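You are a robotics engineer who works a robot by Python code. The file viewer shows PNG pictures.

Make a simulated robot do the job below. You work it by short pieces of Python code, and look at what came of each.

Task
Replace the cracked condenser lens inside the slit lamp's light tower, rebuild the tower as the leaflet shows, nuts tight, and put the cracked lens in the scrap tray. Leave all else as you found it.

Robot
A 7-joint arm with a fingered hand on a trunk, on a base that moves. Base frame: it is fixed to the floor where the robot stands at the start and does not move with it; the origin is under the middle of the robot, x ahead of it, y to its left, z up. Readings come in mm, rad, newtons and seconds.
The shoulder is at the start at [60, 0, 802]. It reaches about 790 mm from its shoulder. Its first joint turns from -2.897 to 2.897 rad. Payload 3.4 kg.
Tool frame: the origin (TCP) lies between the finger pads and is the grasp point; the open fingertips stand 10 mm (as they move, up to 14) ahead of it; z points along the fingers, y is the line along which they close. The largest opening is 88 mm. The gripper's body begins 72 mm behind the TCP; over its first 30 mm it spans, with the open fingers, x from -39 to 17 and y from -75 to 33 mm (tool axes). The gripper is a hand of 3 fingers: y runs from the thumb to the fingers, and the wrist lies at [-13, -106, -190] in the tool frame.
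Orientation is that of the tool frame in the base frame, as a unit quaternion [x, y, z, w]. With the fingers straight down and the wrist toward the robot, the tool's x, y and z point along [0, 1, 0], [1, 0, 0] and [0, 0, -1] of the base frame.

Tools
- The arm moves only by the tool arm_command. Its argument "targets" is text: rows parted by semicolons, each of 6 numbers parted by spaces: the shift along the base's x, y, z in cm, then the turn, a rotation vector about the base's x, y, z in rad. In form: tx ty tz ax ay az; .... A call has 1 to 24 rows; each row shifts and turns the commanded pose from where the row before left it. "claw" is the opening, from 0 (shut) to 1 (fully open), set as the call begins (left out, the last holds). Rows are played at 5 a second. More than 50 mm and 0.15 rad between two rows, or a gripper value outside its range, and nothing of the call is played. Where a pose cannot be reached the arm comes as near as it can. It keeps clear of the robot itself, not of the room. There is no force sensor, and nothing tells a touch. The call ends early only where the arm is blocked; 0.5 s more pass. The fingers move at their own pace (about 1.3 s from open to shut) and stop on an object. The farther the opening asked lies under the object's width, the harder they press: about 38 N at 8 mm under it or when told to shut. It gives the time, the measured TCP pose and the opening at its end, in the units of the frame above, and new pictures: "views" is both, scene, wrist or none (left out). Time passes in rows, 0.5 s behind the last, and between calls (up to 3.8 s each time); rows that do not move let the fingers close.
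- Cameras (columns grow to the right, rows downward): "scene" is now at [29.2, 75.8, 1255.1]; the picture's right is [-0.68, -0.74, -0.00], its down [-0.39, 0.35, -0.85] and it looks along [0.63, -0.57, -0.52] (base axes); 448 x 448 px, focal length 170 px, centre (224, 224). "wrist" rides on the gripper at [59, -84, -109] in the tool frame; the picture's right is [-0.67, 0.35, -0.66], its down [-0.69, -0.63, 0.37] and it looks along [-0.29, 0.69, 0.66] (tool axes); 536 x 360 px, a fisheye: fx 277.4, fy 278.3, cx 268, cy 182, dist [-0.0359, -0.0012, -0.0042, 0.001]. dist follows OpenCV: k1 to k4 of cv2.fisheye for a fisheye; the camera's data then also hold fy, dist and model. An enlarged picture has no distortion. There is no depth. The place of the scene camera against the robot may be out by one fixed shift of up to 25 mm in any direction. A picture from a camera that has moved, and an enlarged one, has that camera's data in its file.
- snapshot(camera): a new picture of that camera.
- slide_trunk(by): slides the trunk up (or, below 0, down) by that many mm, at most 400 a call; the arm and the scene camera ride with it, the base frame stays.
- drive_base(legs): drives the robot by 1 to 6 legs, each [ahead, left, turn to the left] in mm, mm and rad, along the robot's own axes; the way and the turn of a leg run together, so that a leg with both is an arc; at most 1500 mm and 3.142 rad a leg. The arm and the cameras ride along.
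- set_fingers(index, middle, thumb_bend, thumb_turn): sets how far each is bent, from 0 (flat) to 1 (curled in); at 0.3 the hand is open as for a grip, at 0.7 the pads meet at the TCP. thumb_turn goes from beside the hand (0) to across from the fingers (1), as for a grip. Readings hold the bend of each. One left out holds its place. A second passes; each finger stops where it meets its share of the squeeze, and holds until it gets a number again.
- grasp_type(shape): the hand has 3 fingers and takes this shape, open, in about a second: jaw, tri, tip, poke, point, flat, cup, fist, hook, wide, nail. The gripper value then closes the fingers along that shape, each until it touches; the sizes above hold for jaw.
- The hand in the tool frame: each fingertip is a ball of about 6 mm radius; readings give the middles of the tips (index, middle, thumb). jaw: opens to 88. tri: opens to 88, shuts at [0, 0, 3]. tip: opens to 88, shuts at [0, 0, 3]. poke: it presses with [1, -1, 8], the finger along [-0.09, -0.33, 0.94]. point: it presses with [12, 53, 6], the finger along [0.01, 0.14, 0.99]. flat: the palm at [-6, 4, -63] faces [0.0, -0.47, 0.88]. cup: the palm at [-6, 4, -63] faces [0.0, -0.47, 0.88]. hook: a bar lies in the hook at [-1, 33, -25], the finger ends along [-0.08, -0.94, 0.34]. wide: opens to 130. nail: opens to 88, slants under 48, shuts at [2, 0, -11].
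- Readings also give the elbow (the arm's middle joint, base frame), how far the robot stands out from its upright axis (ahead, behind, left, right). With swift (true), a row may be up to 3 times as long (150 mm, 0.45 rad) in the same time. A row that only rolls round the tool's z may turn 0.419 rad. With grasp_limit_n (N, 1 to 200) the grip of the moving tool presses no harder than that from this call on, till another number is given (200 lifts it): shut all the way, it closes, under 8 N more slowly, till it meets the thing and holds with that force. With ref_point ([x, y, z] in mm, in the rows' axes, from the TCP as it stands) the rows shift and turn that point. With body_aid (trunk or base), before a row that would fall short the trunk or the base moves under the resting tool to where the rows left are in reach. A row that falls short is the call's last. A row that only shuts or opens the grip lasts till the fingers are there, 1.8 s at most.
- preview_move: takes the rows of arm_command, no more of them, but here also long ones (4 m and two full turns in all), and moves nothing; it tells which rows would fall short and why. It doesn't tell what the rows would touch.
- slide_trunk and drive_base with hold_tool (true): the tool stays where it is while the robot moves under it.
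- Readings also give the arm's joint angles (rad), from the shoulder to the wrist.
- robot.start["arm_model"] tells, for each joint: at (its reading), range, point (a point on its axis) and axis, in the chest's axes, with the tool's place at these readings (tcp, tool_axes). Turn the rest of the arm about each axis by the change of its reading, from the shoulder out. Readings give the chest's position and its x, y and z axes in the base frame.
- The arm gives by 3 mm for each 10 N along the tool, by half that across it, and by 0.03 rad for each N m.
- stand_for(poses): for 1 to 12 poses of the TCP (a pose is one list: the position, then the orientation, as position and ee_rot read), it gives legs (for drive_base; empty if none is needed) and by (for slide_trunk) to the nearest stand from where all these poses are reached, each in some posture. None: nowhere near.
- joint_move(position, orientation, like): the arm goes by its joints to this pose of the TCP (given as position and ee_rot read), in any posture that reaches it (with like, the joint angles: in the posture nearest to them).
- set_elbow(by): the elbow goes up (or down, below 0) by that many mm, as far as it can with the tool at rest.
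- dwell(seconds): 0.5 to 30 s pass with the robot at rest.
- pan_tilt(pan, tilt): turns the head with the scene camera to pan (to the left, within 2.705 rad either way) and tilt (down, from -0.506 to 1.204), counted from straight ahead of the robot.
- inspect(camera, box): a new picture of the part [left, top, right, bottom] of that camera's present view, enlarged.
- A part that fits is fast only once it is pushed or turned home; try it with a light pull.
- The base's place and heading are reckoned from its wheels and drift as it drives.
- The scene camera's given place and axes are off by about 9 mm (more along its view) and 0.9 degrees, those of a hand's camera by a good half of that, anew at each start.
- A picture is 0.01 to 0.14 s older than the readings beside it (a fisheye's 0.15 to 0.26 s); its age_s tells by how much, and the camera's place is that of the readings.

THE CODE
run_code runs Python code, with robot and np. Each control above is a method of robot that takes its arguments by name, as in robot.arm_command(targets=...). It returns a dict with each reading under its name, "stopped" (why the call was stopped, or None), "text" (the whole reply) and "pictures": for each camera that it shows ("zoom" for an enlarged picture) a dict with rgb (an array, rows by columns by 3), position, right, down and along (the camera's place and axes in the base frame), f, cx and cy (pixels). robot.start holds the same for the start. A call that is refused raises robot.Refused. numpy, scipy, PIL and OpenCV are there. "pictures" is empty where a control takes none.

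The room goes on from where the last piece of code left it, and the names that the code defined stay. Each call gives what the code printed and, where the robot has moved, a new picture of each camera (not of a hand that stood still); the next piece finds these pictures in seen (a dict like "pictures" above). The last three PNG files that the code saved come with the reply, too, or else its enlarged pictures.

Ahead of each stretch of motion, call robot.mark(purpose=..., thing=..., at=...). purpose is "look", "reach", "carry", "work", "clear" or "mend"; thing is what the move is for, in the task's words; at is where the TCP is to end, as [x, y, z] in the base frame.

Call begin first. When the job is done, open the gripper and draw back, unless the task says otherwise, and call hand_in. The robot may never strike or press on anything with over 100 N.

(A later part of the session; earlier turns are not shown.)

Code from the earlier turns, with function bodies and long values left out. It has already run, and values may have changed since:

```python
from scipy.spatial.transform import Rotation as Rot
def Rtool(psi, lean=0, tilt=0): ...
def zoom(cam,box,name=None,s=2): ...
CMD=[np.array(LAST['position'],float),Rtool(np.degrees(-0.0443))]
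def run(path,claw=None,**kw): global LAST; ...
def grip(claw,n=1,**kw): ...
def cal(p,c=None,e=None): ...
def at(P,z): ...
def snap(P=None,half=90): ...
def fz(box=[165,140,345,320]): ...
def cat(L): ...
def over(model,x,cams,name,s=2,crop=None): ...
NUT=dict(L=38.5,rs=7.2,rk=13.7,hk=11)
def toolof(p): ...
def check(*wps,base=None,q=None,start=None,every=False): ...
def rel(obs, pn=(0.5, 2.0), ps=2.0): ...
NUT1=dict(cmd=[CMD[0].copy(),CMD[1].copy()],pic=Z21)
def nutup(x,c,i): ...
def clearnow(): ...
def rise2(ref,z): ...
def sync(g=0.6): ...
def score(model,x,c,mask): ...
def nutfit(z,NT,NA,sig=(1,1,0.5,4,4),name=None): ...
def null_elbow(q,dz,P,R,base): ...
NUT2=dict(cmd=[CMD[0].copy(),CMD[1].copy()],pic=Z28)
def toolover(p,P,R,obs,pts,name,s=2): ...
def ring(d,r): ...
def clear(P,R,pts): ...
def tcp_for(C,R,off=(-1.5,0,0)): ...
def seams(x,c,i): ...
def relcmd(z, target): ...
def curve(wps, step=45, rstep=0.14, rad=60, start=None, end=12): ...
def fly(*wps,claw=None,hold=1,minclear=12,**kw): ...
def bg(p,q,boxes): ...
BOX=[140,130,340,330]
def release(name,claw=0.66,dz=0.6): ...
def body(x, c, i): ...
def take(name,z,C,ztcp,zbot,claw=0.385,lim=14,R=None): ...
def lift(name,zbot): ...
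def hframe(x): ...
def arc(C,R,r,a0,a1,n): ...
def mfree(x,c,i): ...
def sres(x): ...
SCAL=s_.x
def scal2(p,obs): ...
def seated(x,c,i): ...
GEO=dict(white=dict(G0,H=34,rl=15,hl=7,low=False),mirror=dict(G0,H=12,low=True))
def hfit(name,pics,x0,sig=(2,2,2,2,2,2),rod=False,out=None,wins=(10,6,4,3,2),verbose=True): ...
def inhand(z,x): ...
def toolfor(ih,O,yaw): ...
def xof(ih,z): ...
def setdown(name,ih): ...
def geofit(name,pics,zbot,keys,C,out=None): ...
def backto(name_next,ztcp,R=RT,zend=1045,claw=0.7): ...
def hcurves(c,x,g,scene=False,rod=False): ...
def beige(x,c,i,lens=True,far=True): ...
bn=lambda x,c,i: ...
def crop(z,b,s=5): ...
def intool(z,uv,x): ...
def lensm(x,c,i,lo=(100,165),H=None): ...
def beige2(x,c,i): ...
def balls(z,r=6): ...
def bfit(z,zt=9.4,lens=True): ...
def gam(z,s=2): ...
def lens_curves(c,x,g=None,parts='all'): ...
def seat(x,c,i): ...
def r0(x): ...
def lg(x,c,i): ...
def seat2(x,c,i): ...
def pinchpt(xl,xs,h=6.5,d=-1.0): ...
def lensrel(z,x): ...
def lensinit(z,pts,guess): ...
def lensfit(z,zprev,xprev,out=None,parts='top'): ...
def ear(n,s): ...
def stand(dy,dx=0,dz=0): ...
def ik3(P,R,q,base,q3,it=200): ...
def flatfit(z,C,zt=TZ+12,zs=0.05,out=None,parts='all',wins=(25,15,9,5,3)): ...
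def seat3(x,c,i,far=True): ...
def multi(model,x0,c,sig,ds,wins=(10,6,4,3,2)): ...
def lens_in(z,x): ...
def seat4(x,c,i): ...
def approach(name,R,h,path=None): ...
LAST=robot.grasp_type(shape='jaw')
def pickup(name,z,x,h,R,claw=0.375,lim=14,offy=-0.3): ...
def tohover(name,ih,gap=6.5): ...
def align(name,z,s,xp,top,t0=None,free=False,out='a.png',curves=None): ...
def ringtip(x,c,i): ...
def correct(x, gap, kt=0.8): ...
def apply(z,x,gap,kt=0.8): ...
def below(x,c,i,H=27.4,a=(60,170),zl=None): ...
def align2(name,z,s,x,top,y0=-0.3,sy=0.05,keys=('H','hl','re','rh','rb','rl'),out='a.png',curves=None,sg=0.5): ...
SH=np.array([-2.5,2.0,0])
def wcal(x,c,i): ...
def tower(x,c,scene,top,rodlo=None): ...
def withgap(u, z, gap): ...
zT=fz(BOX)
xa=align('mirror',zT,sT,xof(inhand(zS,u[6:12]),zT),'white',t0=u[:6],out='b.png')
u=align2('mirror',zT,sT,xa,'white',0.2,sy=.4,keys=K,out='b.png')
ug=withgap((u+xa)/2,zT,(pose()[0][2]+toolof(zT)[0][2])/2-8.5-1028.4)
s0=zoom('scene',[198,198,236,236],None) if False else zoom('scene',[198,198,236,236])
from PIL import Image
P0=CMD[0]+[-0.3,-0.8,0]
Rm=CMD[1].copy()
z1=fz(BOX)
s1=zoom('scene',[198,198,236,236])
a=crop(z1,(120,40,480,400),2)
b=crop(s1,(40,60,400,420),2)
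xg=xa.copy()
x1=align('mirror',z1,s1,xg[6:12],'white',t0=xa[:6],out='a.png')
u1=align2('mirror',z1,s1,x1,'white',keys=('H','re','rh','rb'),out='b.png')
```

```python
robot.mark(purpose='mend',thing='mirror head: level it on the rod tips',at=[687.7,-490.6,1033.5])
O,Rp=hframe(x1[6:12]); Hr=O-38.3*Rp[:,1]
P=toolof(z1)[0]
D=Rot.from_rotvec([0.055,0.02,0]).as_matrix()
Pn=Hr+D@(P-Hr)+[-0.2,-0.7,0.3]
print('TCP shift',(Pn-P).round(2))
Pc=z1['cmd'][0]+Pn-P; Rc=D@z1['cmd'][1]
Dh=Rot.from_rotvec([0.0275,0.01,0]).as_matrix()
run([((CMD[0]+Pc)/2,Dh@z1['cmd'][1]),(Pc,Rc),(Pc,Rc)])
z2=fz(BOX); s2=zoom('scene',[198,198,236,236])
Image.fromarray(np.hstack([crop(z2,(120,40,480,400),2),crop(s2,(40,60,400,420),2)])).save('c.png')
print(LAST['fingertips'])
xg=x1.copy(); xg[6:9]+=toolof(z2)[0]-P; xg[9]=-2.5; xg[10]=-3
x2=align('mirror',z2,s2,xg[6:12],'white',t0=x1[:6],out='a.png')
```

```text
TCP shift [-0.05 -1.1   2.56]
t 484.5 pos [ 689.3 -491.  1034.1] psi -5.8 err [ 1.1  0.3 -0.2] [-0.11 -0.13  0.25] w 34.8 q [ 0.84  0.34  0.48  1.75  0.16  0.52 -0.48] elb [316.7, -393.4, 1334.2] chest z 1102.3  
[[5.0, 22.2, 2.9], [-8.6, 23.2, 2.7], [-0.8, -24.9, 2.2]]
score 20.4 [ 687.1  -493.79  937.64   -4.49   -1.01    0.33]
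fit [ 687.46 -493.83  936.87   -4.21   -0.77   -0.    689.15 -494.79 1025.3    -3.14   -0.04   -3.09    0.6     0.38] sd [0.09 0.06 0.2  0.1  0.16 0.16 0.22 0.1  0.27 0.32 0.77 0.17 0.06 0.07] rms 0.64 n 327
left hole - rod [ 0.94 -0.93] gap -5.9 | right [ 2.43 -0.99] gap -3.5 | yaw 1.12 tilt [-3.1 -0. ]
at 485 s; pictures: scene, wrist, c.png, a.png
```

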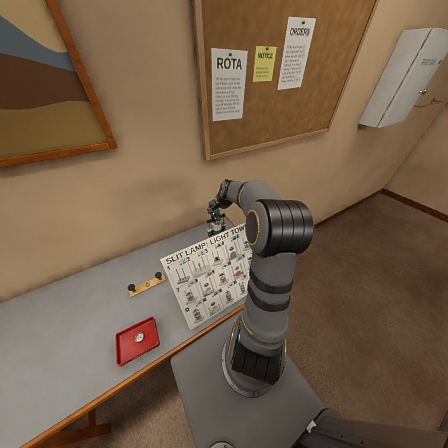

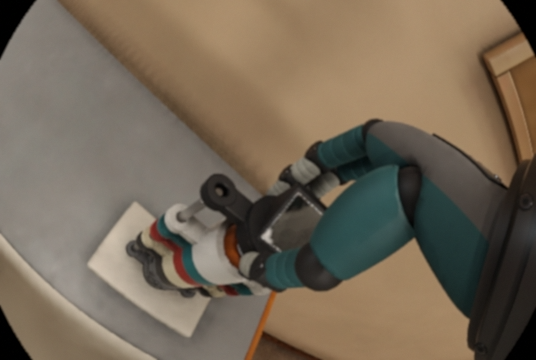

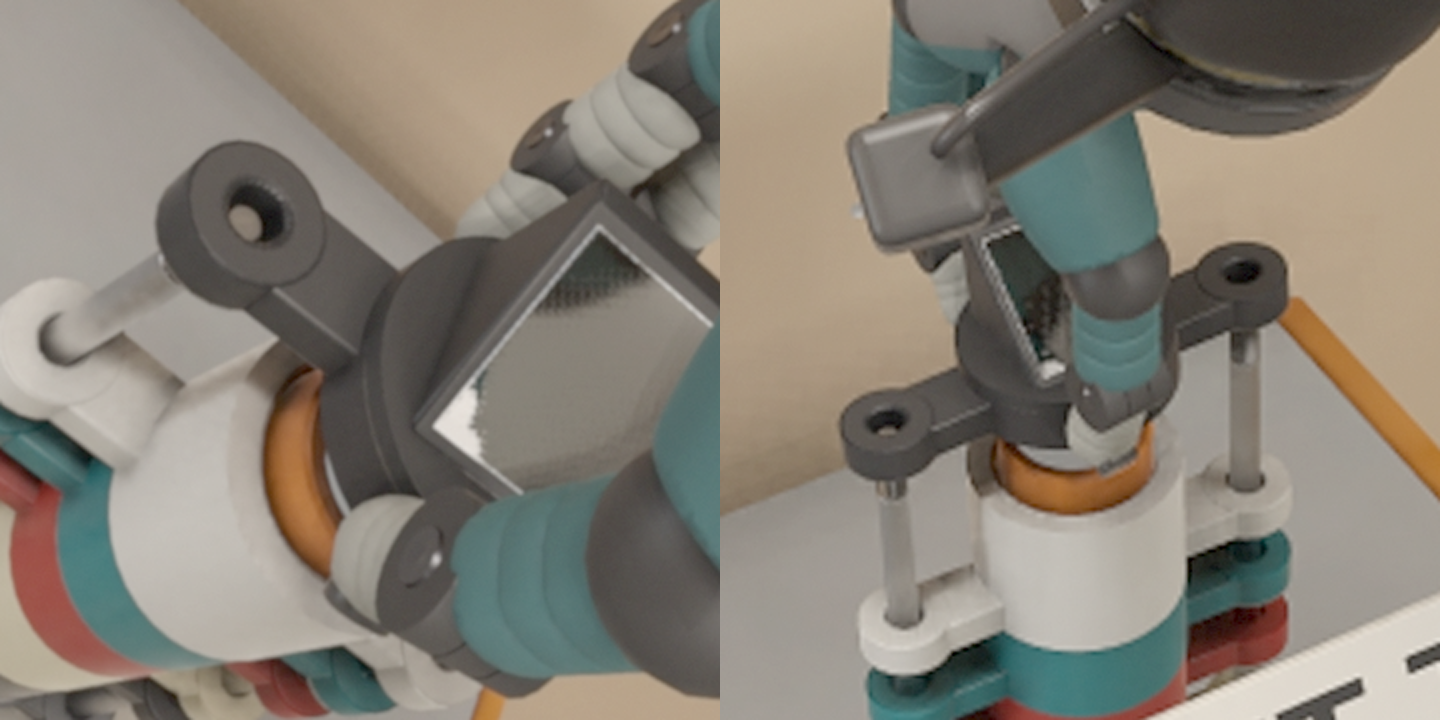

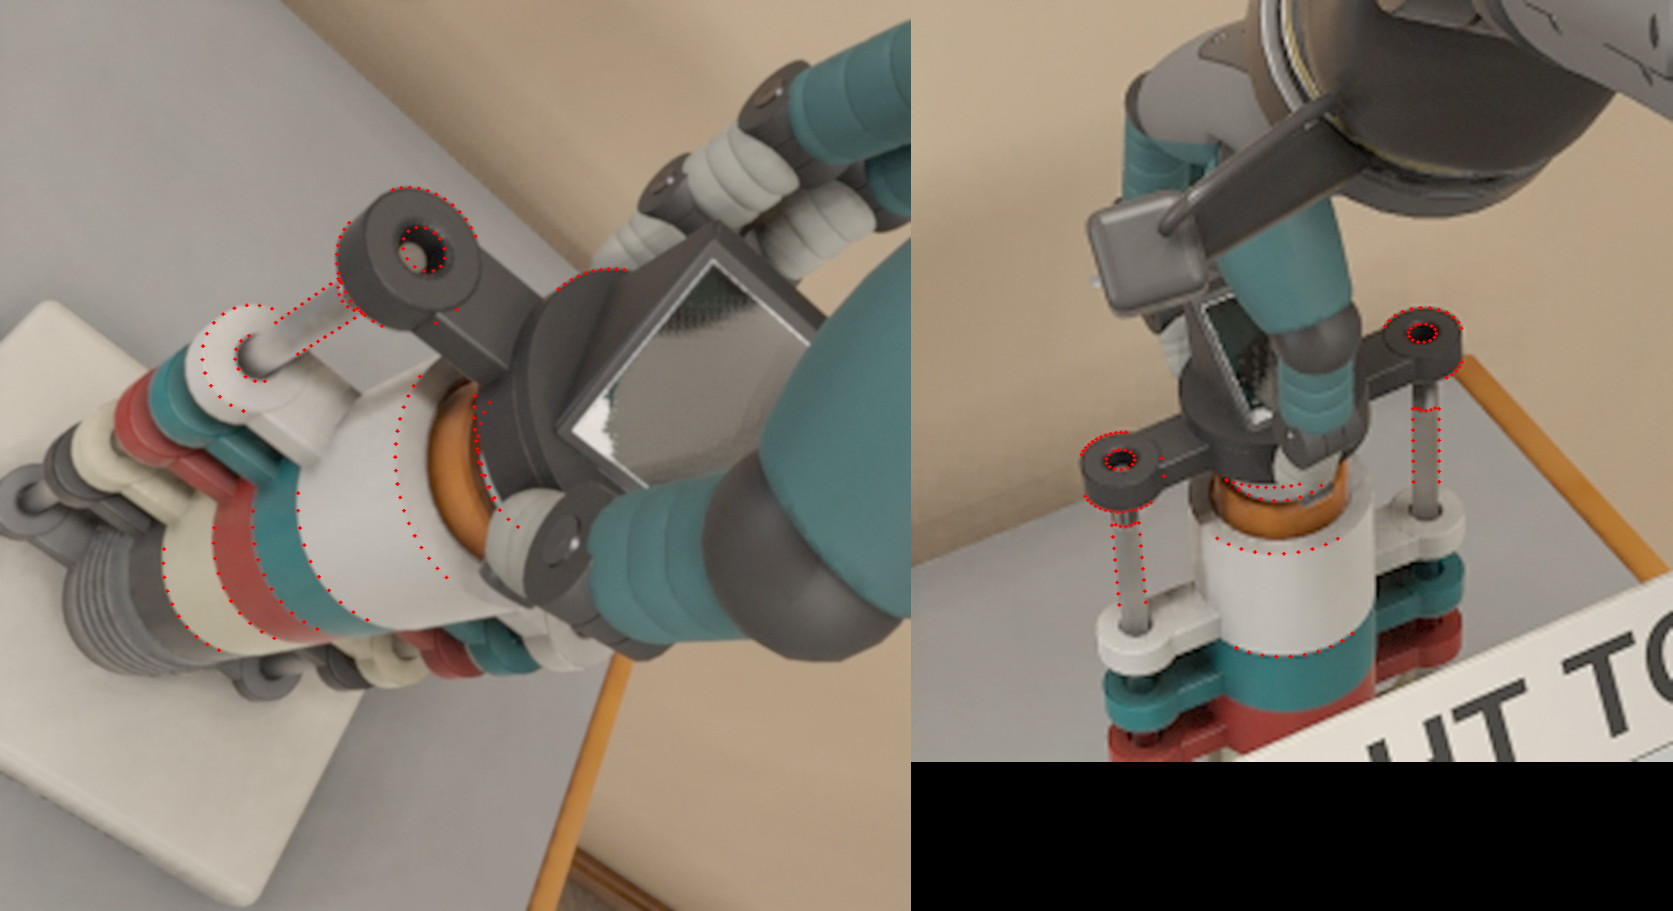

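```python
O,Rp=hframe(x2[6:12]); Hl=O+38.3*Rp[:,1]; P=toolof(z2)[0]
D=Rot.from_euler('z',-0.8,degrees=True).as_matrix()
Pn=Hl+D@(P-Hl)+[-0.6,0.2,0]
Pc=z2['cmd'][0]+Pn-P; Rc=D@z2['cmd'][1]; print((Pn-P).round(2))
D2=Rot.from_rotvec([0.02,0,0]).as_matrix()
robot.mark(purpose='carry',thing='mirror head onto the two rods',at=[688,-490.8,1013.5])
run([(Pc,Rc),(Pc,Rc),(Pc+[0,-0.15,-1.5],D2@Rc),(Pc+[0,-0.15,-3],D2@Rc),(Pc+[0,-0.15,-4.5],D2@Rc),(Pc+[0,-0.15,-4.5],D2@Rc)])
z3=fz(BOX); s3=zoom('scene',[198,198,236,236])
Image.fromarray(np.hstack([crop(z3,(120,40,480,400),2),crop(s3,(40,60,400,420),2)])).save('c.png')
print(LAST['fingertips'])
xg=x2.copy(); xg[6:9]+=toolof(z3)[0]-P; xg[9]=-3; xg[10]=-1
x3=align('mirror',z3,s3,xg[6:12],'white',t0=x2[:6],out='a.png')
```

```text
[-1.09  0.21  0.  ]
t 486.2 pos [ 688.2 -491.  1030. ] psi -6.7 err [1.1 0.3 0.2] [-0.04  0.06  0.15] w 34.6 q [ 0.85  0.34  0.48  1.75  0.18  0.52 -0.48] elb [315.9, -392.7, 1337.6] chest z 1102.3  
[[5.0, 22.2, 2.9], [-8.5, 23.6, 2.7], [0.0, -24.6, 3.8]]
score 20.6 [ 686.57 -493.52  937.13   -4.19   -1.19    0.36]
fit [ 686.74 -493.57  936.84   -4.04   -1.25    0.33  687.51 -495.42 1020.15   -3.51    2.     -1.37    0.42   -0.38] sd [0.1  0.06 0.24 0.1  0.16 0.16 0.3  0.16 0.38 0.48 0.96 0.27 0.06 0.09] rms 0.76 n 270
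left hole - rod [-1.03 -1.79] gap -11.2 | right [ 2.57 -1.91] gap -8.4 | yaw 2.67 tilt [-3.5  2. ]
at 486 s; pictures: scene, wrist, c.png, a.png
```

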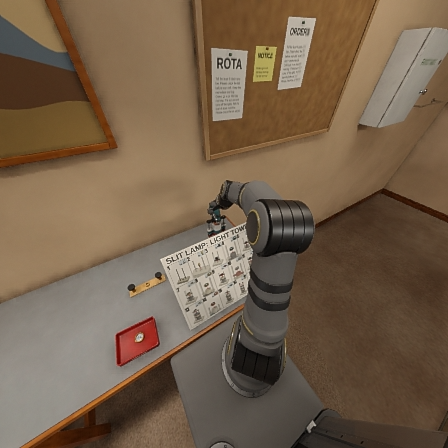

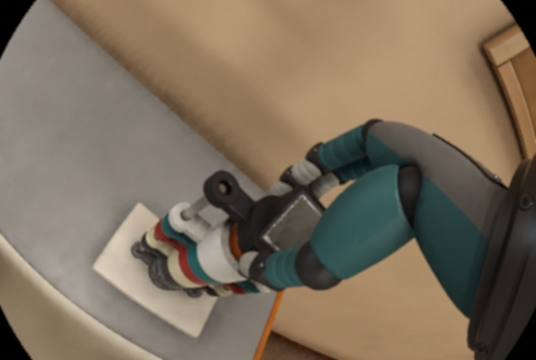

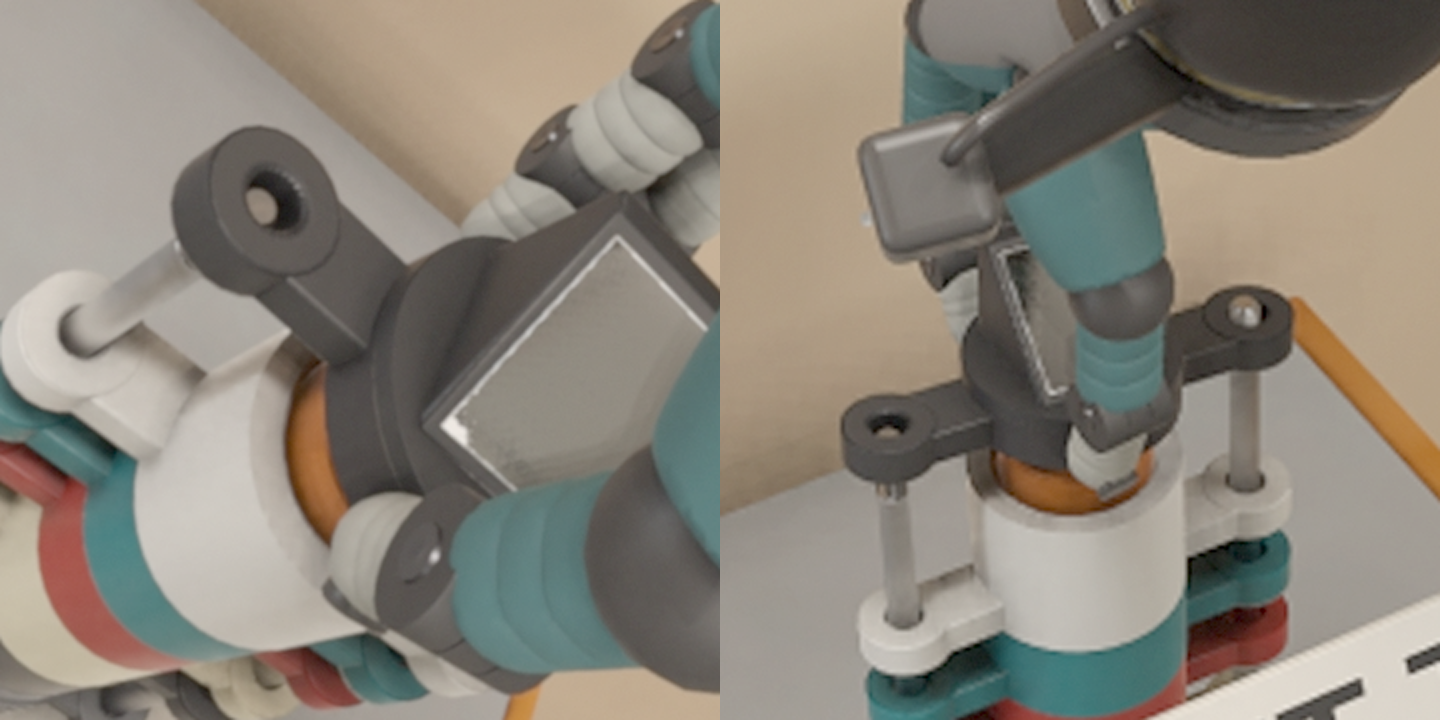

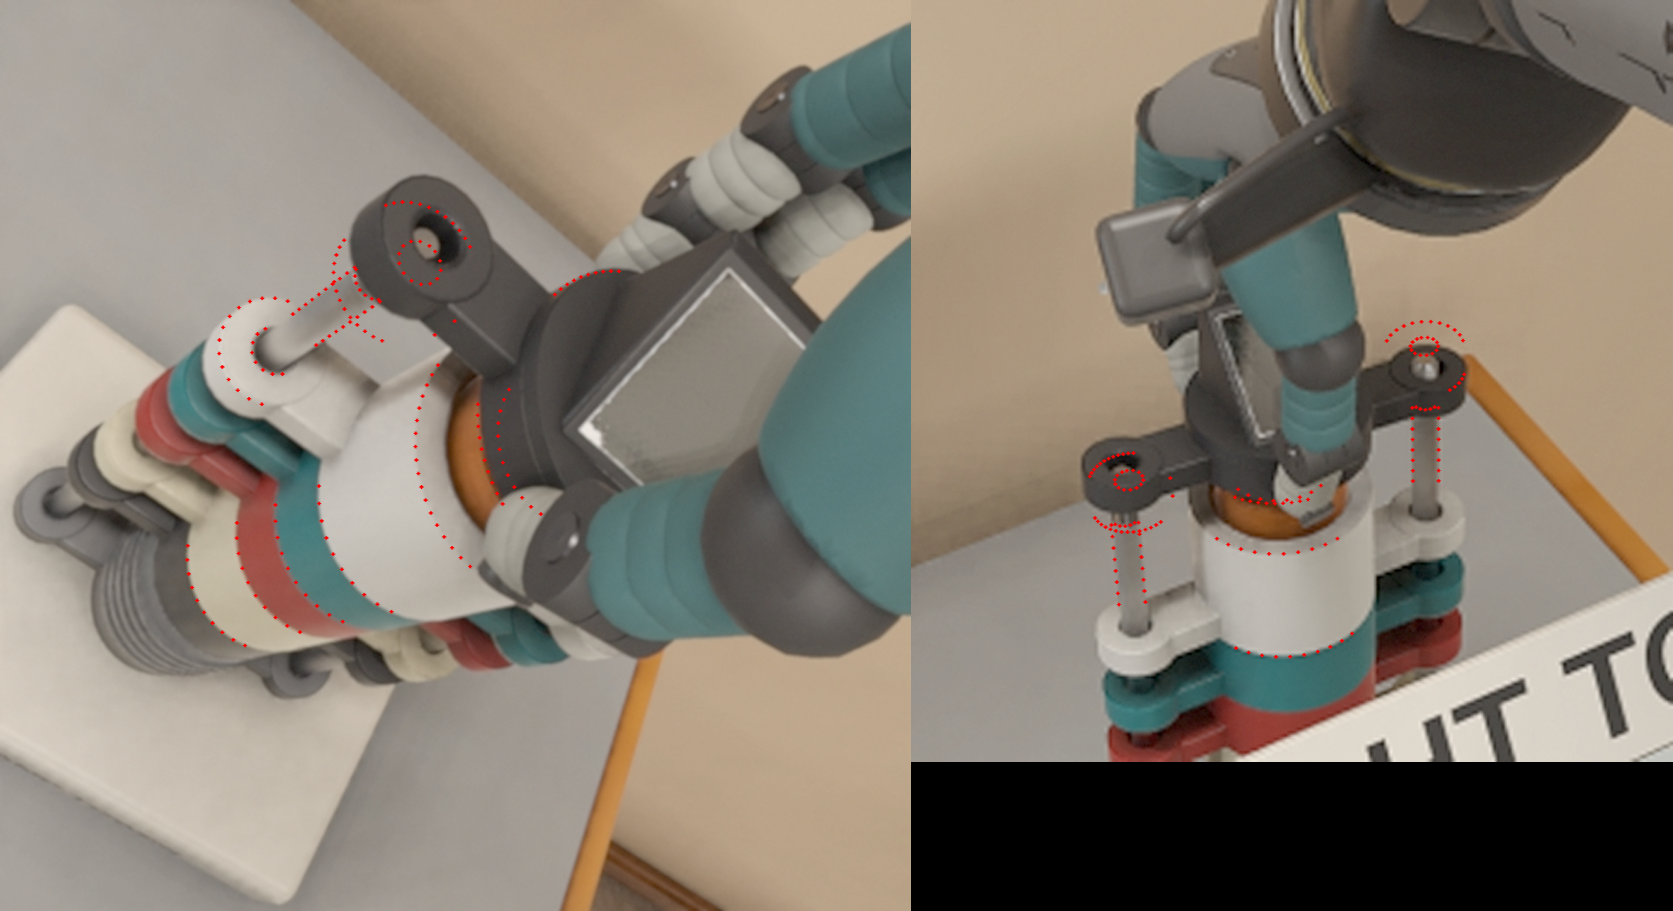

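```python
Pc=CMD[0].copy(); Rc=CMD[1].copy()
def Dk(k): return Rot.from_rotvec([-0.06*k,-0.012*k,0]).as_matrix()@Rc
run([(Pc+[0,0.25,-1],Dk(0.5)),(Pc+[0,0.5,-2.5],Dk(1)),(Pc+[0,0.5,-5],Dk(1)),(Pc+[0,0.5,-8],Dk(1)),(Pc+[0,0.5,-11],Dk(1)),(Pc+[0,0.5,-13.5],Dk(1)),(Pc+[0,0.5,-13.5],Dk(1))])
z4=fz(BOX); s4=zoom('scene',[198,198,236,236])
Image.fromarray(np.hstack([crop(z4,(120,40,480,400),2),crop(s4,(40,60,400,420),2)])).save('c.png')
print(LAST['fingertips'])
```

```text
t 488.2 pos [ 688.3 -490.9 1015.6] psi -6.7 err [ 1.2 -0.1 -0.7] [-0.14  0.07  0.17] w 34.2 q [ 0.81  0.34  0.45  1.81  0.12  0.42 -0.45] elb [319.0, -389.5, 1340.1] chest z 1102.3  
[[5.0, 22.2, 2.9], [-8.6, 22.5, 3.0], [0.0, -24.6, 3.8]]
at 488 s; pictures: scene, wrist, c.png
```

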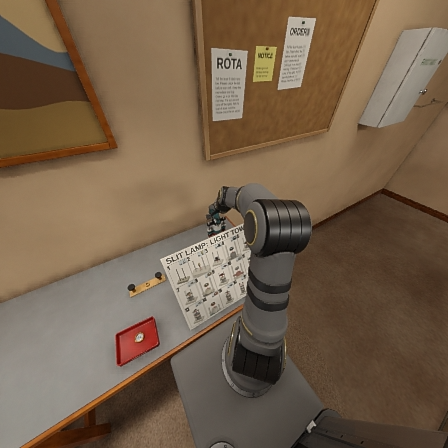

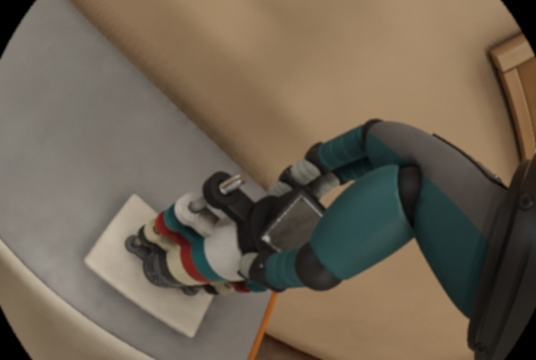

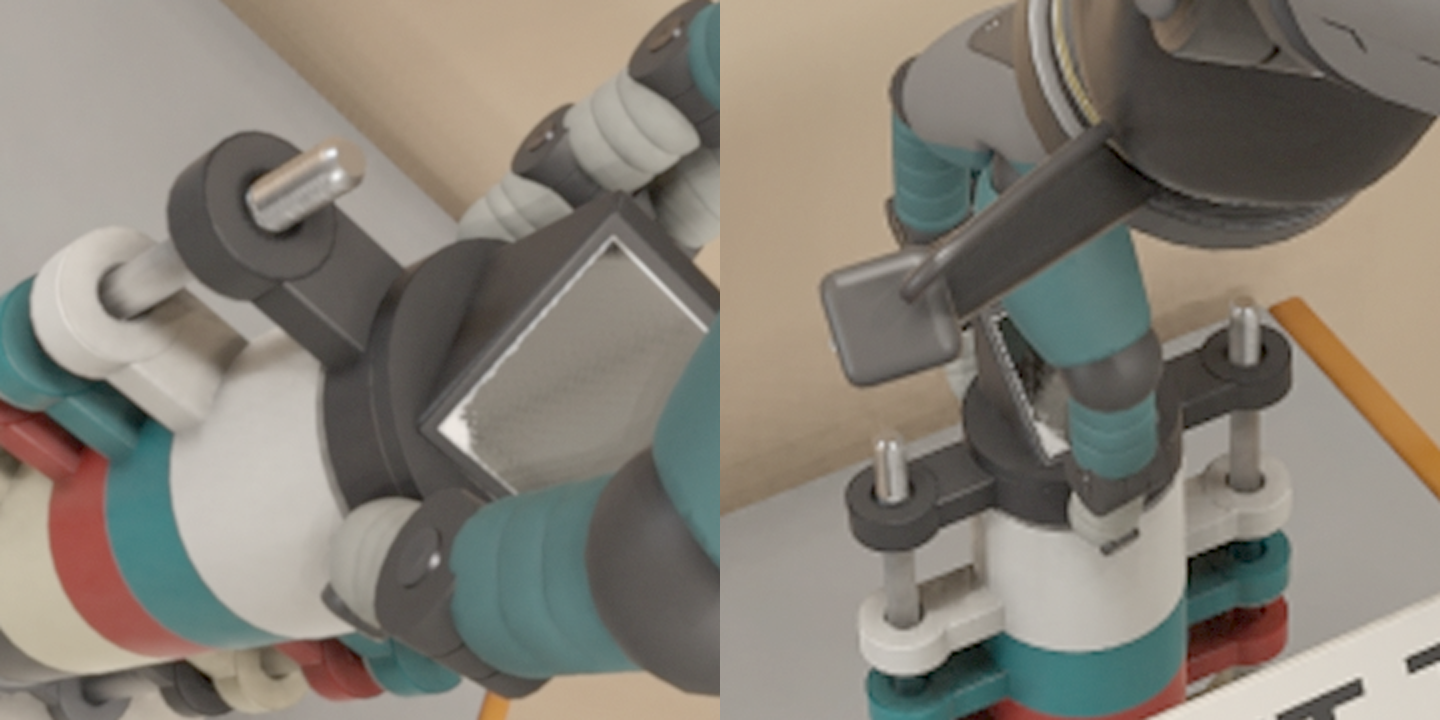

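```python
Pc=CMD[0].copy(); Rc=CMD[1].copy()
run([(Pc+[-0.2,0.1,-2],Rc),(Pc+[-0.2,0.1,-3.4],Rc),(Pc+[-0.2,0.1,-3.4],Rc)])
z5=fz(BOX); s5=zoom('scene',[198,198,236,236])
robot.mark(purpose='clear',thing='mirror head',at=[688,-491,1013])
grip(0.66,n=3)
z6=fz(BOX); s6=zoom('scene',[198,198,236,236])
Image.fromarray(np.hstack([crop(z5,(120,40,480,400),2),crop(s5,(40,60,400,420),2)])).save('b.png')
Image.fromarray(np.hstack([crop(z6,(120,40,480,400),2),crop(s6,(40,60,400,420),2)])).save('c.png')
print(LAST['fingertips'])
```

```text
t 489.5 pos [ 688.2 -491.2 1013.4] psi -6.7 err [ 1.3 -0.5  0.5] [-0.15 -0.09  0.17] w 35.0 q [ 0.81  0.34  0.45  1.81  0.12  0.41 -0.45] elb [318.1, -388.5, 1335.8] chest z 1102.3  
t 491.2 pos [ 687.5 -490.9 1012.8] psi -6.7 err [ 0.6 -0.2 -0.1] [-0.14  0.07  0.17] w 58.5 q [ 0.81  0.34  0.45  1.82  0.12  0.41 -0.45] elb [318.1, -388.5, 1335.8] chest z 1102.3  
[[4.8, 34.4, 3.0], [-8.8, 34.5, 3.3], [-1.0, -36.4, 2.9]]
at 491 s; pictures: scene, wrist, b.png, c.png
```

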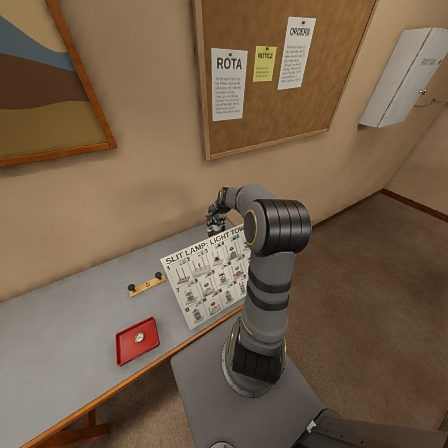

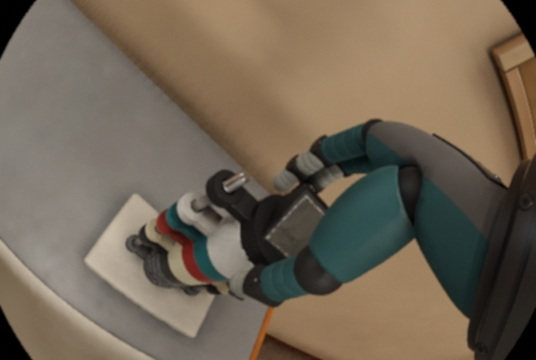

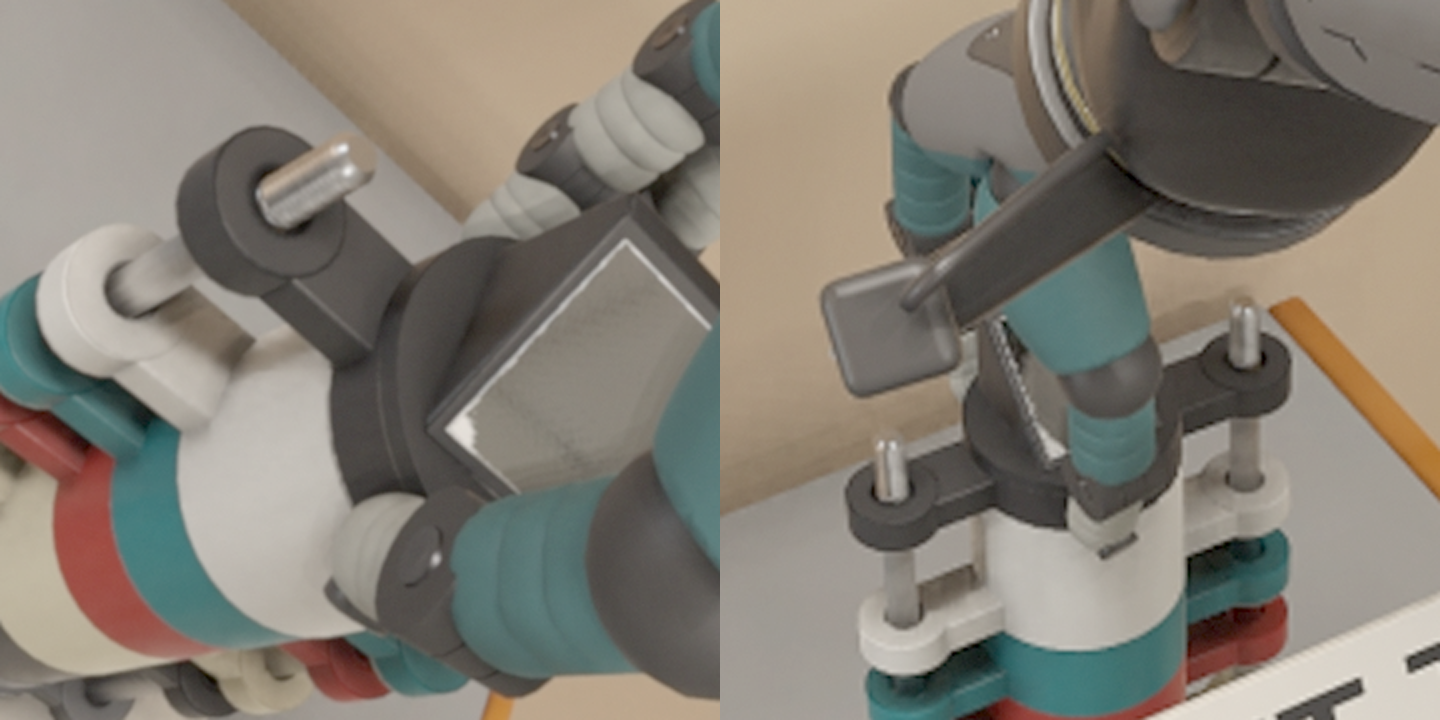

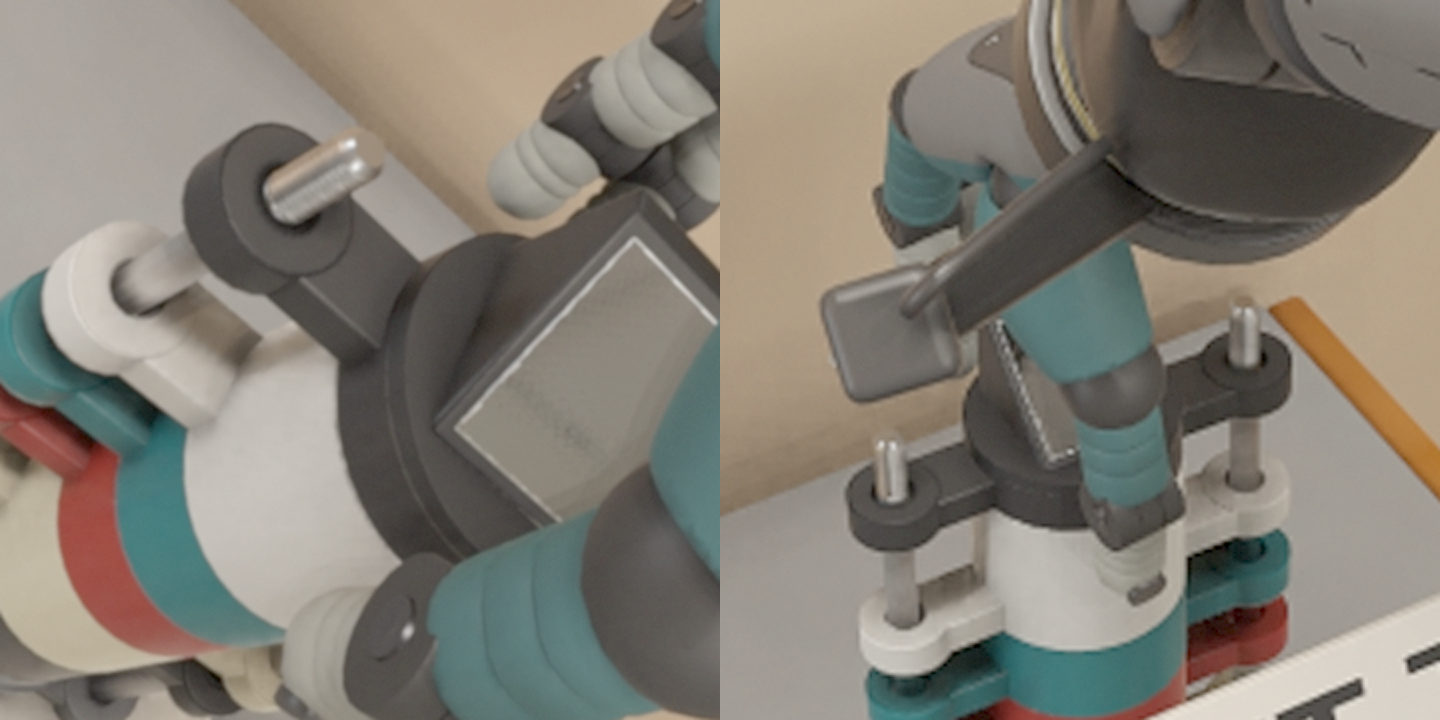

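```python
sl=zoom('scene',[158,222,258,322],'a.png',2.5)
sn=zoom('scene',[122,262,168,308],'b.png',2)
print(NUT, SH, SCAL)
```

```text
{'L': 38.5, 'rs': 6.9, 'rk': 13.7, 'hk': 11} [-2.5  2.   0. ] [  4.20920297   1.7193467   -6.70011913 -16.70045823  -0.50979574   3.11109385]
at 491 s; pictures: a.png, b.png
```

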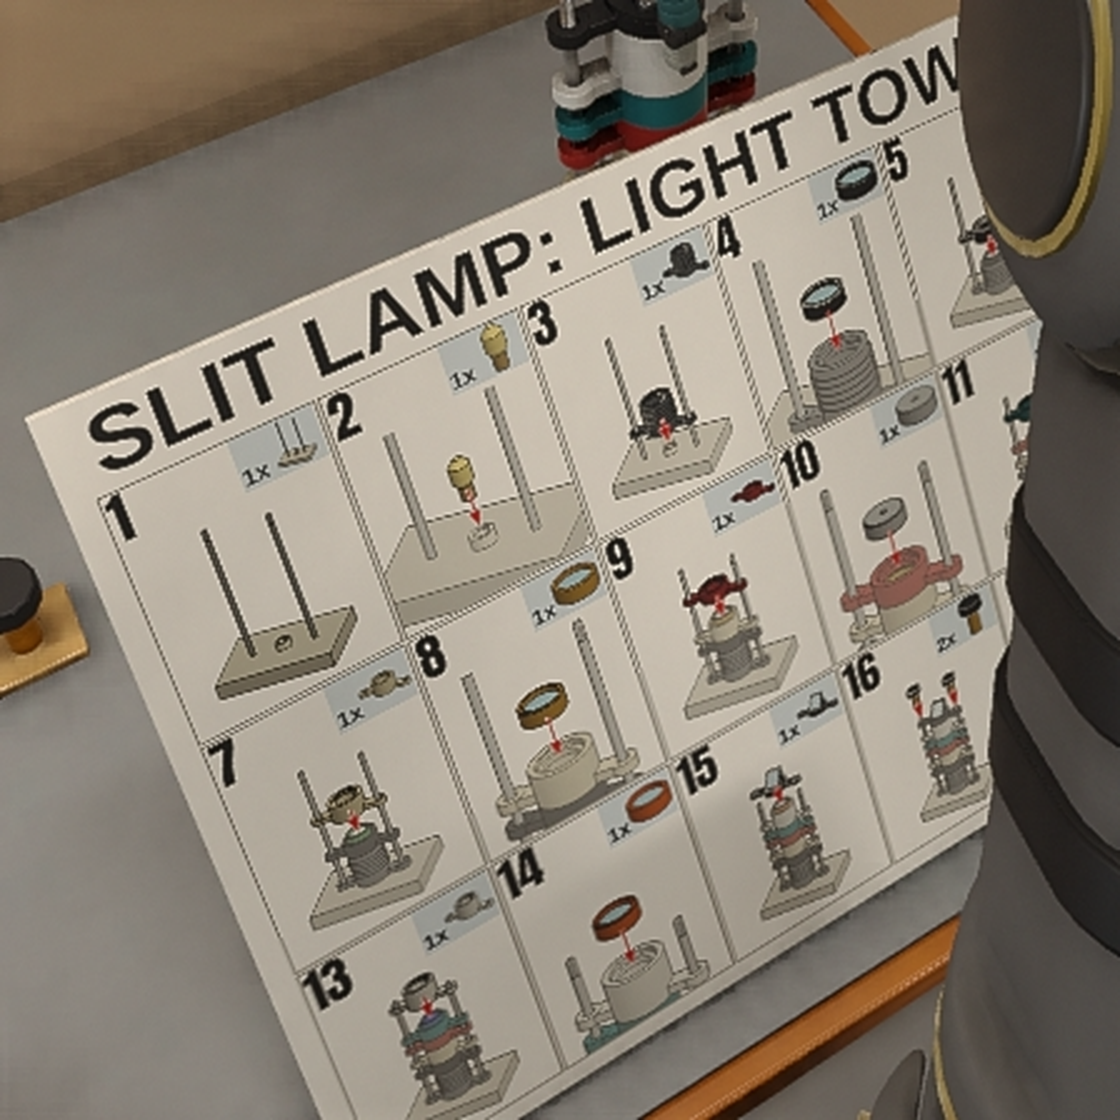

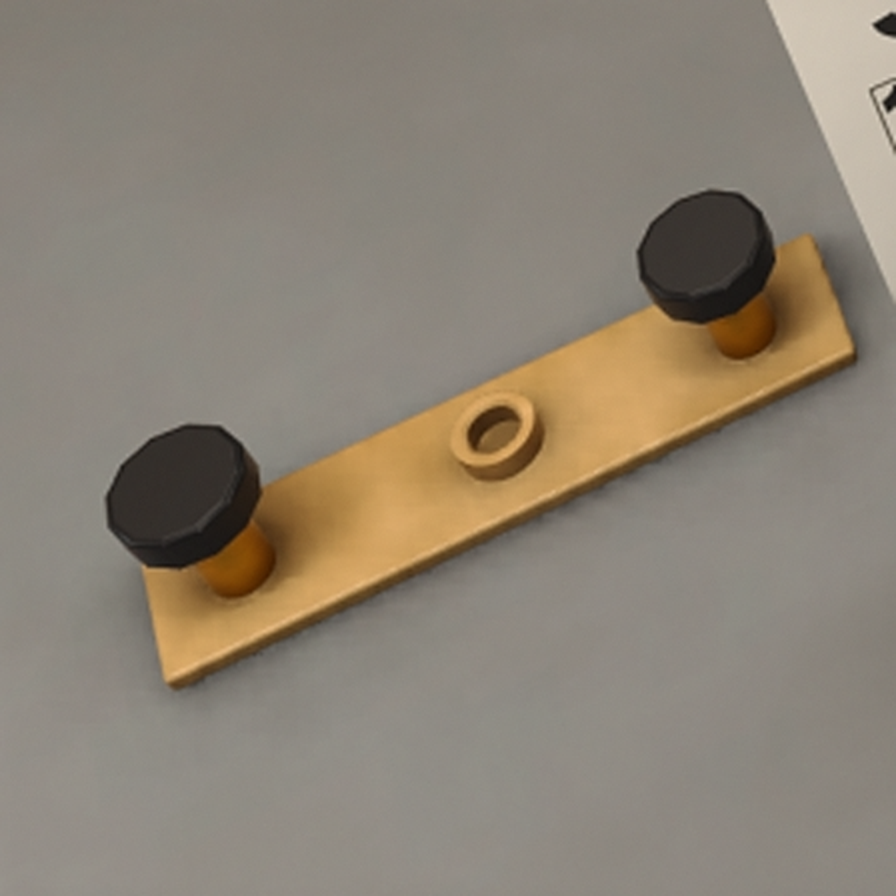

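```python
cs=cal(sn,SCAL)
NP=[]
for g in ([684,-72,867],[677,-182,867]):
    x=multi(nutup,np.array(g,float),cs,[4,4,0.3],[(a,b) for a in(-6,0,6) for b in(-6,0,6)]);NP.append(x)
over(lambda x,c,i:cat([nutup(x[:3],c,i),nutup(x[3:],c,i)]),np.r_[NP[0],NP[1]],[cs],'a.png',1.7)
# reference: the old release pictures
for N,g in((NUT1,[686,-74,867]),(NUT2,[679,-184,867])):
    z=N['pic'];c=cal(z);x=multi(nutup,np.array(g,float),c,[3,3,0.3],[(a,b) for a in(-2,0,2) for b in(-2,0,2)]);P,R=toolof(z);print('old top',x.round(1),'in tool',(R.T@(x-P)).round(1))
N1=np.array([684.,-72,867])
q=check((at(CMD[0],1075),CMD[1]),([700,-300,1090],Rtool(-35)),([690,-90,1010],Rtool(-60)),(at(N1,900),Rtool(-60)),(at(N1,864),Rtool(-60)),every=True)
```

```text
score 24.1 [684.11 -72.51 867.  ]
score 24.1 [ 677.02 -182.75  867.03]
score 17.1 [686.19 -73.16 867.36]
old top [686.2 -73.2 867.4] in tool [ 3.   0.3 -4.8]
score 17.2 [ 678.8  -183.75  867.09]
old top [ 678.8 -183.8  867.1] in tool [ 4.3 -0.3 -5.9]
[ 687. -491. 1034.] [ 0.81  0.3   0.45  1.8   0.13  0.47 -0.45] [ 312. -384. 1342.] {'upper': 244, 'fore': 99, 'wrist': 70, 'cam': 59, 'palm': 79, 'fing': 78, '-err': 0, 'q6': 47, 'q4': 180}
[ 687. -491. 1054.] [ 0.82  0.27  0.45  1.76  0.14  0.53 -0.44] [ 308. -379. 1345.] {'upper': 244, 'fore': 120, 'wrist': 82, 'cam': 77, 'palm': 93, 'fing': 77, '-err': 0, 'q6': 53, 'q4': 176}
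[ 687. -491. 1075.] [ 0.82  0.24  0.45  1.73  0.14  0.59 -0.43] [ 303. -374. 1348.] {'upper': 244, 'fore': 140, 'wrist': 97, 'cam': 95, 'palm': 108, 'fing': 77, '-err': 0, 'q6': 59, 'q4': 173}
[ 689. -467. 1077.] [ 0.73  0.2   0.43  1.77  0.05  0.56 -0.24] [ 300. -360. 1352.] {'upper': 244, 'fore': 142, 'wrist': 98, 'cam': 99, 'palm': 110, 'fing': 78, '-err': 0, 'q6': 56, 'q4': 177}
[ 690. -443. 1079.] [ 0.64  0.16  0.4   1.81 -0.06  0.55 -0.02] [ 296. -349. 1355.] {'upper': 244, 'fore': 143, 'wrist': 99, 'cam': 103, 'palm': 111, 'fing': 78, '-err': 0, 'q6': 55, 'q4': 181}
[ 692. -419. 1081.] [ 0.55  0.13  0.38  1.83 -0.2   0.55  0.21] [ 294. -340. 1356.] {'upper': 244, 'fore': 145, 'wrist': 100, 'cam': 107, 'palm': 113, 'fing': 79, '-err': 0, 'q6': 55, 'q4': 183}
[ 693. -395. 1082.] [ 0.46  0.12  0.37  1.84 -0.33  0.58  0.44] [ 293. -333. 1357.] {'upper': 244, 'fore': 147, 'wrist': 102, 'cam': 111, 'palm': 114, 'fing': 80, '-err': 0, 'q6': 58, 'q4': 184}
[ 695. -372. 1084.] [ 0.38  0.12  0.37  1.84 -0.46  0.63  0.66] [ 293. -327. 1357.] {'upper': 244, 'fore': 149, 'wrist': 103, 'cam': 115, 'palm': 116, 'fing': 81, '-err': 0, 'q6': 63, 'q4': 184}
[ 697. -348. 1086.] [ 0.31  0.13  0.39  1.82 -0.56  0.7   0.85] [ 296. -323. 1357.] {'upper': 244, 'fore': 151, 'wrist': 105, 'cam': 120, 'palm': 118, 'fing': 83, '-err': 0, 'q6': 70, 'q4': 182}
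[ 698. -324. 1088.] [ 0.24  0.15  0.4   1.8  -0.64  0.78  1.02] [ 302. -320. 1356.] {'upper': 244, 'fore': 153, 'wrist': 107, 'cam': 125, 'palm': 120, 'fing': 84, '-err': 0, 'q6': 78, 'q4': 180}
[ 700. -300. 1090.] [ 0.17  0.18  0.42  1.76 -0.71  0.86  1.17] [ 309. -316. 1353.] {'upper': 244, 'fore': 155, 'wrist': 109, 'cam': 133, 'palm': 123, 'fing': 86, '-err': 0, 'q6': 86, 'q4': 176}
[ 699. -277. 1081.] [ 0.11  0.22  0.43  1.74 -0.77  0.92  1.31] [ 319. -312. 1350.] {'upper': 244, 'fore': 146, 'wrist': 101, 'cam': 135, 'palm': 115, 'fing': 85, '-err': 0, 'q6': 92, 'q4': 174}
[ 698. -253. 1072.] [ 0.04  0.26  0.45  1.72 -0.82  0.99  1.44] [ 330. -307. 1346.] {'upper': 244, 'fore': 140, 'wrist': 93, 'cam': 141, 'palm': 107, 'fing': 83, '-err': 0, 'q6': 99, 'q4': 172}
[ 697. -230. 1063.] [-0.03  0.32  0.45  1.68 -0.86  1.06  1.55] [ 342. -300. 1340.] {'upper': 244, 'fore': 137, 'wrist': 86, 'cam': 150, 'palm': 102, 'fing': 85, '-err': 0, 'q6': 106, 'q4': 168}
[ 696. -207. 1054.] [-0.09  0.38  0.46  1.63 -0.89  1.13  1.66] [ 355. -292. 1333.] {'upper': 244, 'fore': 137, 'wrist': 85, 'cam': 164, 'palm': 102, 'fing': 93, '-err': 0, 'q6': 113, 'q4': 163}
[ 694. -183. 1046.] [-0.16  0.44  0.46  1.57 -0.91  1.2   1.75] [ 368. -282. 1324.] {'upper': 241, 'fore': 139, 'wrist': 89, 'cam': 179, 'palm': 106, 'fing': 105, '-err': 0, 'q6': 120, 'q4': 157}
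[ 693. -160. 1037.] [-0.23  0.52  0.46  1.5  -0.92  1.27  1.83] [ 381. -269. 1314.] {'upper': 231, 'fore': 141, 'wrist': 99, 'cam': 197, 'palm': 113, 'fing': 121, '-err': 0, 'q6': 127, 'q4': 150}
[ 692. -137. 1028.] [-0.3   0.59  0.46  1.42 -0.93  1.34  1.9 ] [ 393. -256. 1301.] {'upper': 219, 'fore': 143, 'wrist': 113, 'cam': 215, 'palm': 122, 'fing': 140, '-err': 0, 'q6': 134, 'q4': 142}
[ 691. -113. 1019.] [-0.37  0.68  0.45  1.32 -0.93  1.42  1.96] [ 404. -240. 1287.] {'upper': 206, 'fore': 144, 'wrist': 130, 'cam': 235, 'palm': 132, 'fing': 150, '-err': 0, 'q6': 142, 'q4': 132}
[ 690.  -90. 1010.] [-0.43  0.76  0.45  1.2  -0.93  1.49  2.01] [ 413. -222. 1269.] {'upper': 190, 'fore': 144, 'wrist': 149, 'cam': 255, 'palm': 143, 'fing': 157, '-err': 0, 'q6': 149, 'q4': 120}
[689. -86. 988.] [-0.44  0.8   0.44  1.22 -0.95  1.45  2.05] [ 417. -219. 1262.] {'upper': 182, 'fore': 135, 'wrist': 149, 'cam': 256, 'palm': 146, 'fing': 160, '-err': 0, 'q6': 145, 'q4': 122}
[688. -83. 966.] [-0.45  0.83  0.43  1.23 -0.96  1.42  2.09] [ 422. -215. 1254.] {'upper': 173, 'fore': 126, 'wrist': 152, 'cam': 258, 'palm': 152, 'fing': 165, '-err': 0, 'q6': 142, 'q4': 123}
[686. -79. 944.] [-0.47  0.88  0.42  1.24 -0.97  1.39  2.12] [ 426. -210. 1245.] {'upper': 164, 'fore': 117, 'wrist': 157, 'cam': 261, 'palm': 160, 'fing': 174, '-err': 0, 'q6': 139, 'q4': 124}
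[685. -76. 922.] [-0.48  0.92  0.41  1.23 -0.99  1.37  2.16] [ 430. -205. 1235.] {'upper': 154, 'fore': 109, 'wrist': 164, 'cam': 267, 'palm': 170, 'fing': 184, '-err': 0, 'q6': 137, 'q4': 123}
[684. -72. 900.] [-0.5   0.97  0.4   1.22 -1.    1.34  2.19] [ 434. -199. 1224.] {'upper': 143, 'fore': 102, 'wrist': 172, 'cam': 274, 'palm': 179, 'fing': 194, '-err': 0, 'q6': 134, 'q4': 122}
[684. -72. 882.] [-0.5   1.01  0.39  1.22 -1.01  1.32  2.21] [ 438. -196. 1215.] {'upper': 135, 'fore': 96, 'wrist': 177, 'cam': 278, 'palm': 186, 'fing': 202, '-err': 0, 'q6': 132, 'q4': 122}
[684. -72. 864.] [-0.51  1.05  0.38  1.2  -1.02  1.3   2.23] [ 441. -193. 1205.] {'upper': 126, 'fore': 90, 'wrist': 182, 'cam': 282, 'palm': 193, 'fing': 210, '-err': 0, 'q6': 130, 'q4': 120}
{'upper': 126, 'fore': 90, 'wrist': 70, 'cam': 59, 'palm': 79, 'fing': 77, '-err': 0, 'q6': 47, 'q4': 120} end q [-0.51  1.05  0.38  1.2  -1.02  1.3   2.23] elbow [ 441. -193. 1205.]
at 491 s; pictures: a.png
```

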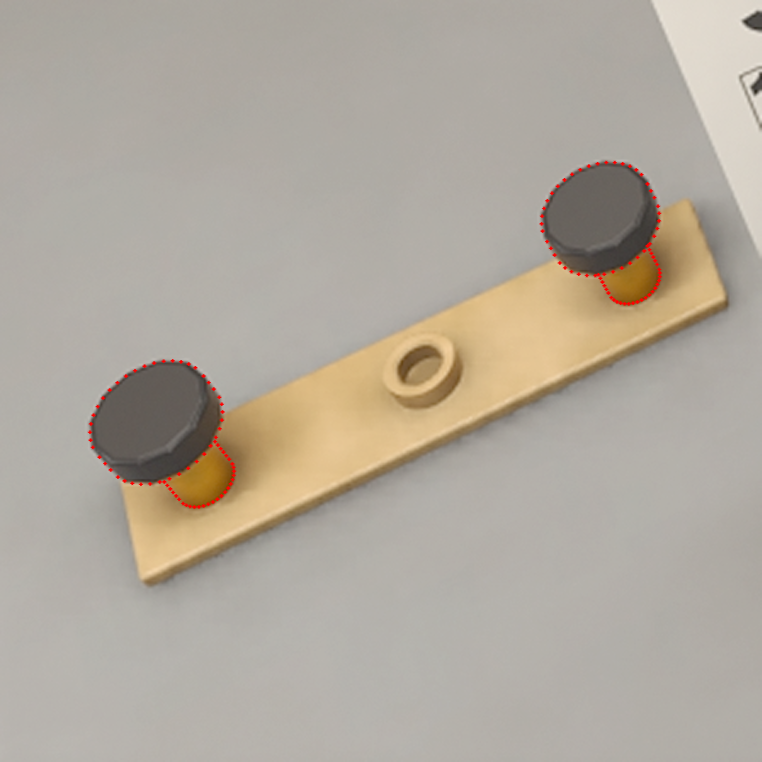

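```python
N1=np.array([684.1,-72.0,867.0]); Rg=Rtool(-60)
G=tcp_for(N1,Rg,(-2,0,-2.5)); print(G)
robot.mark(purpose='reach',thing='left nut on its peg',at=[float(v) for v in G.round(1)])
fly((at(CMD[0],1082),CMD[1]),([696,-300,1070],Rtool(-35)),([687,-90,980],Rg),(at(G,890),Rg),rad=45)
zN=snap(N1,80)
x=multi(nutup,N1,cal(zN),[3,3,0.5],[(a,b) for a in(-2,0,2) for b in(-2,0,2)])
over(nutup,x,[cal(zN)],'a.png',1.5); P,R=toolof(zN); print('in tool',(R.T@(x-P)).round(2), LAST['fingertips'])
```

```text
[685.83205081 -71.         864.5       ]
path 15 {'upper': 137, 'fore': 98, 'wrist': 70, 'cam': 61, 'palm': 80, 'fing': 77, 'reach': 99}
t 495.2 pos [686.  -70.4 889.7] psi -60.0 err [ 0.2  0.6 -0.3] [-0.14  0.08  0.02] w 58.5 q [-0.51  1.    0.38  1.19 -1.    1.33  2.18] elb [437.8, -192.9, 1216.7] chest z 1103.1  
score 23.4 [683.64 -72.06 867.87]
in tool [-2.61  1.93 22.27] [[4.8, 34.4, 3.0], [-8.8, 34.5, 3.3], [-1.0, -36.4, 2.9]]
at 495 s; pictures: scene, wrist, a.png
```

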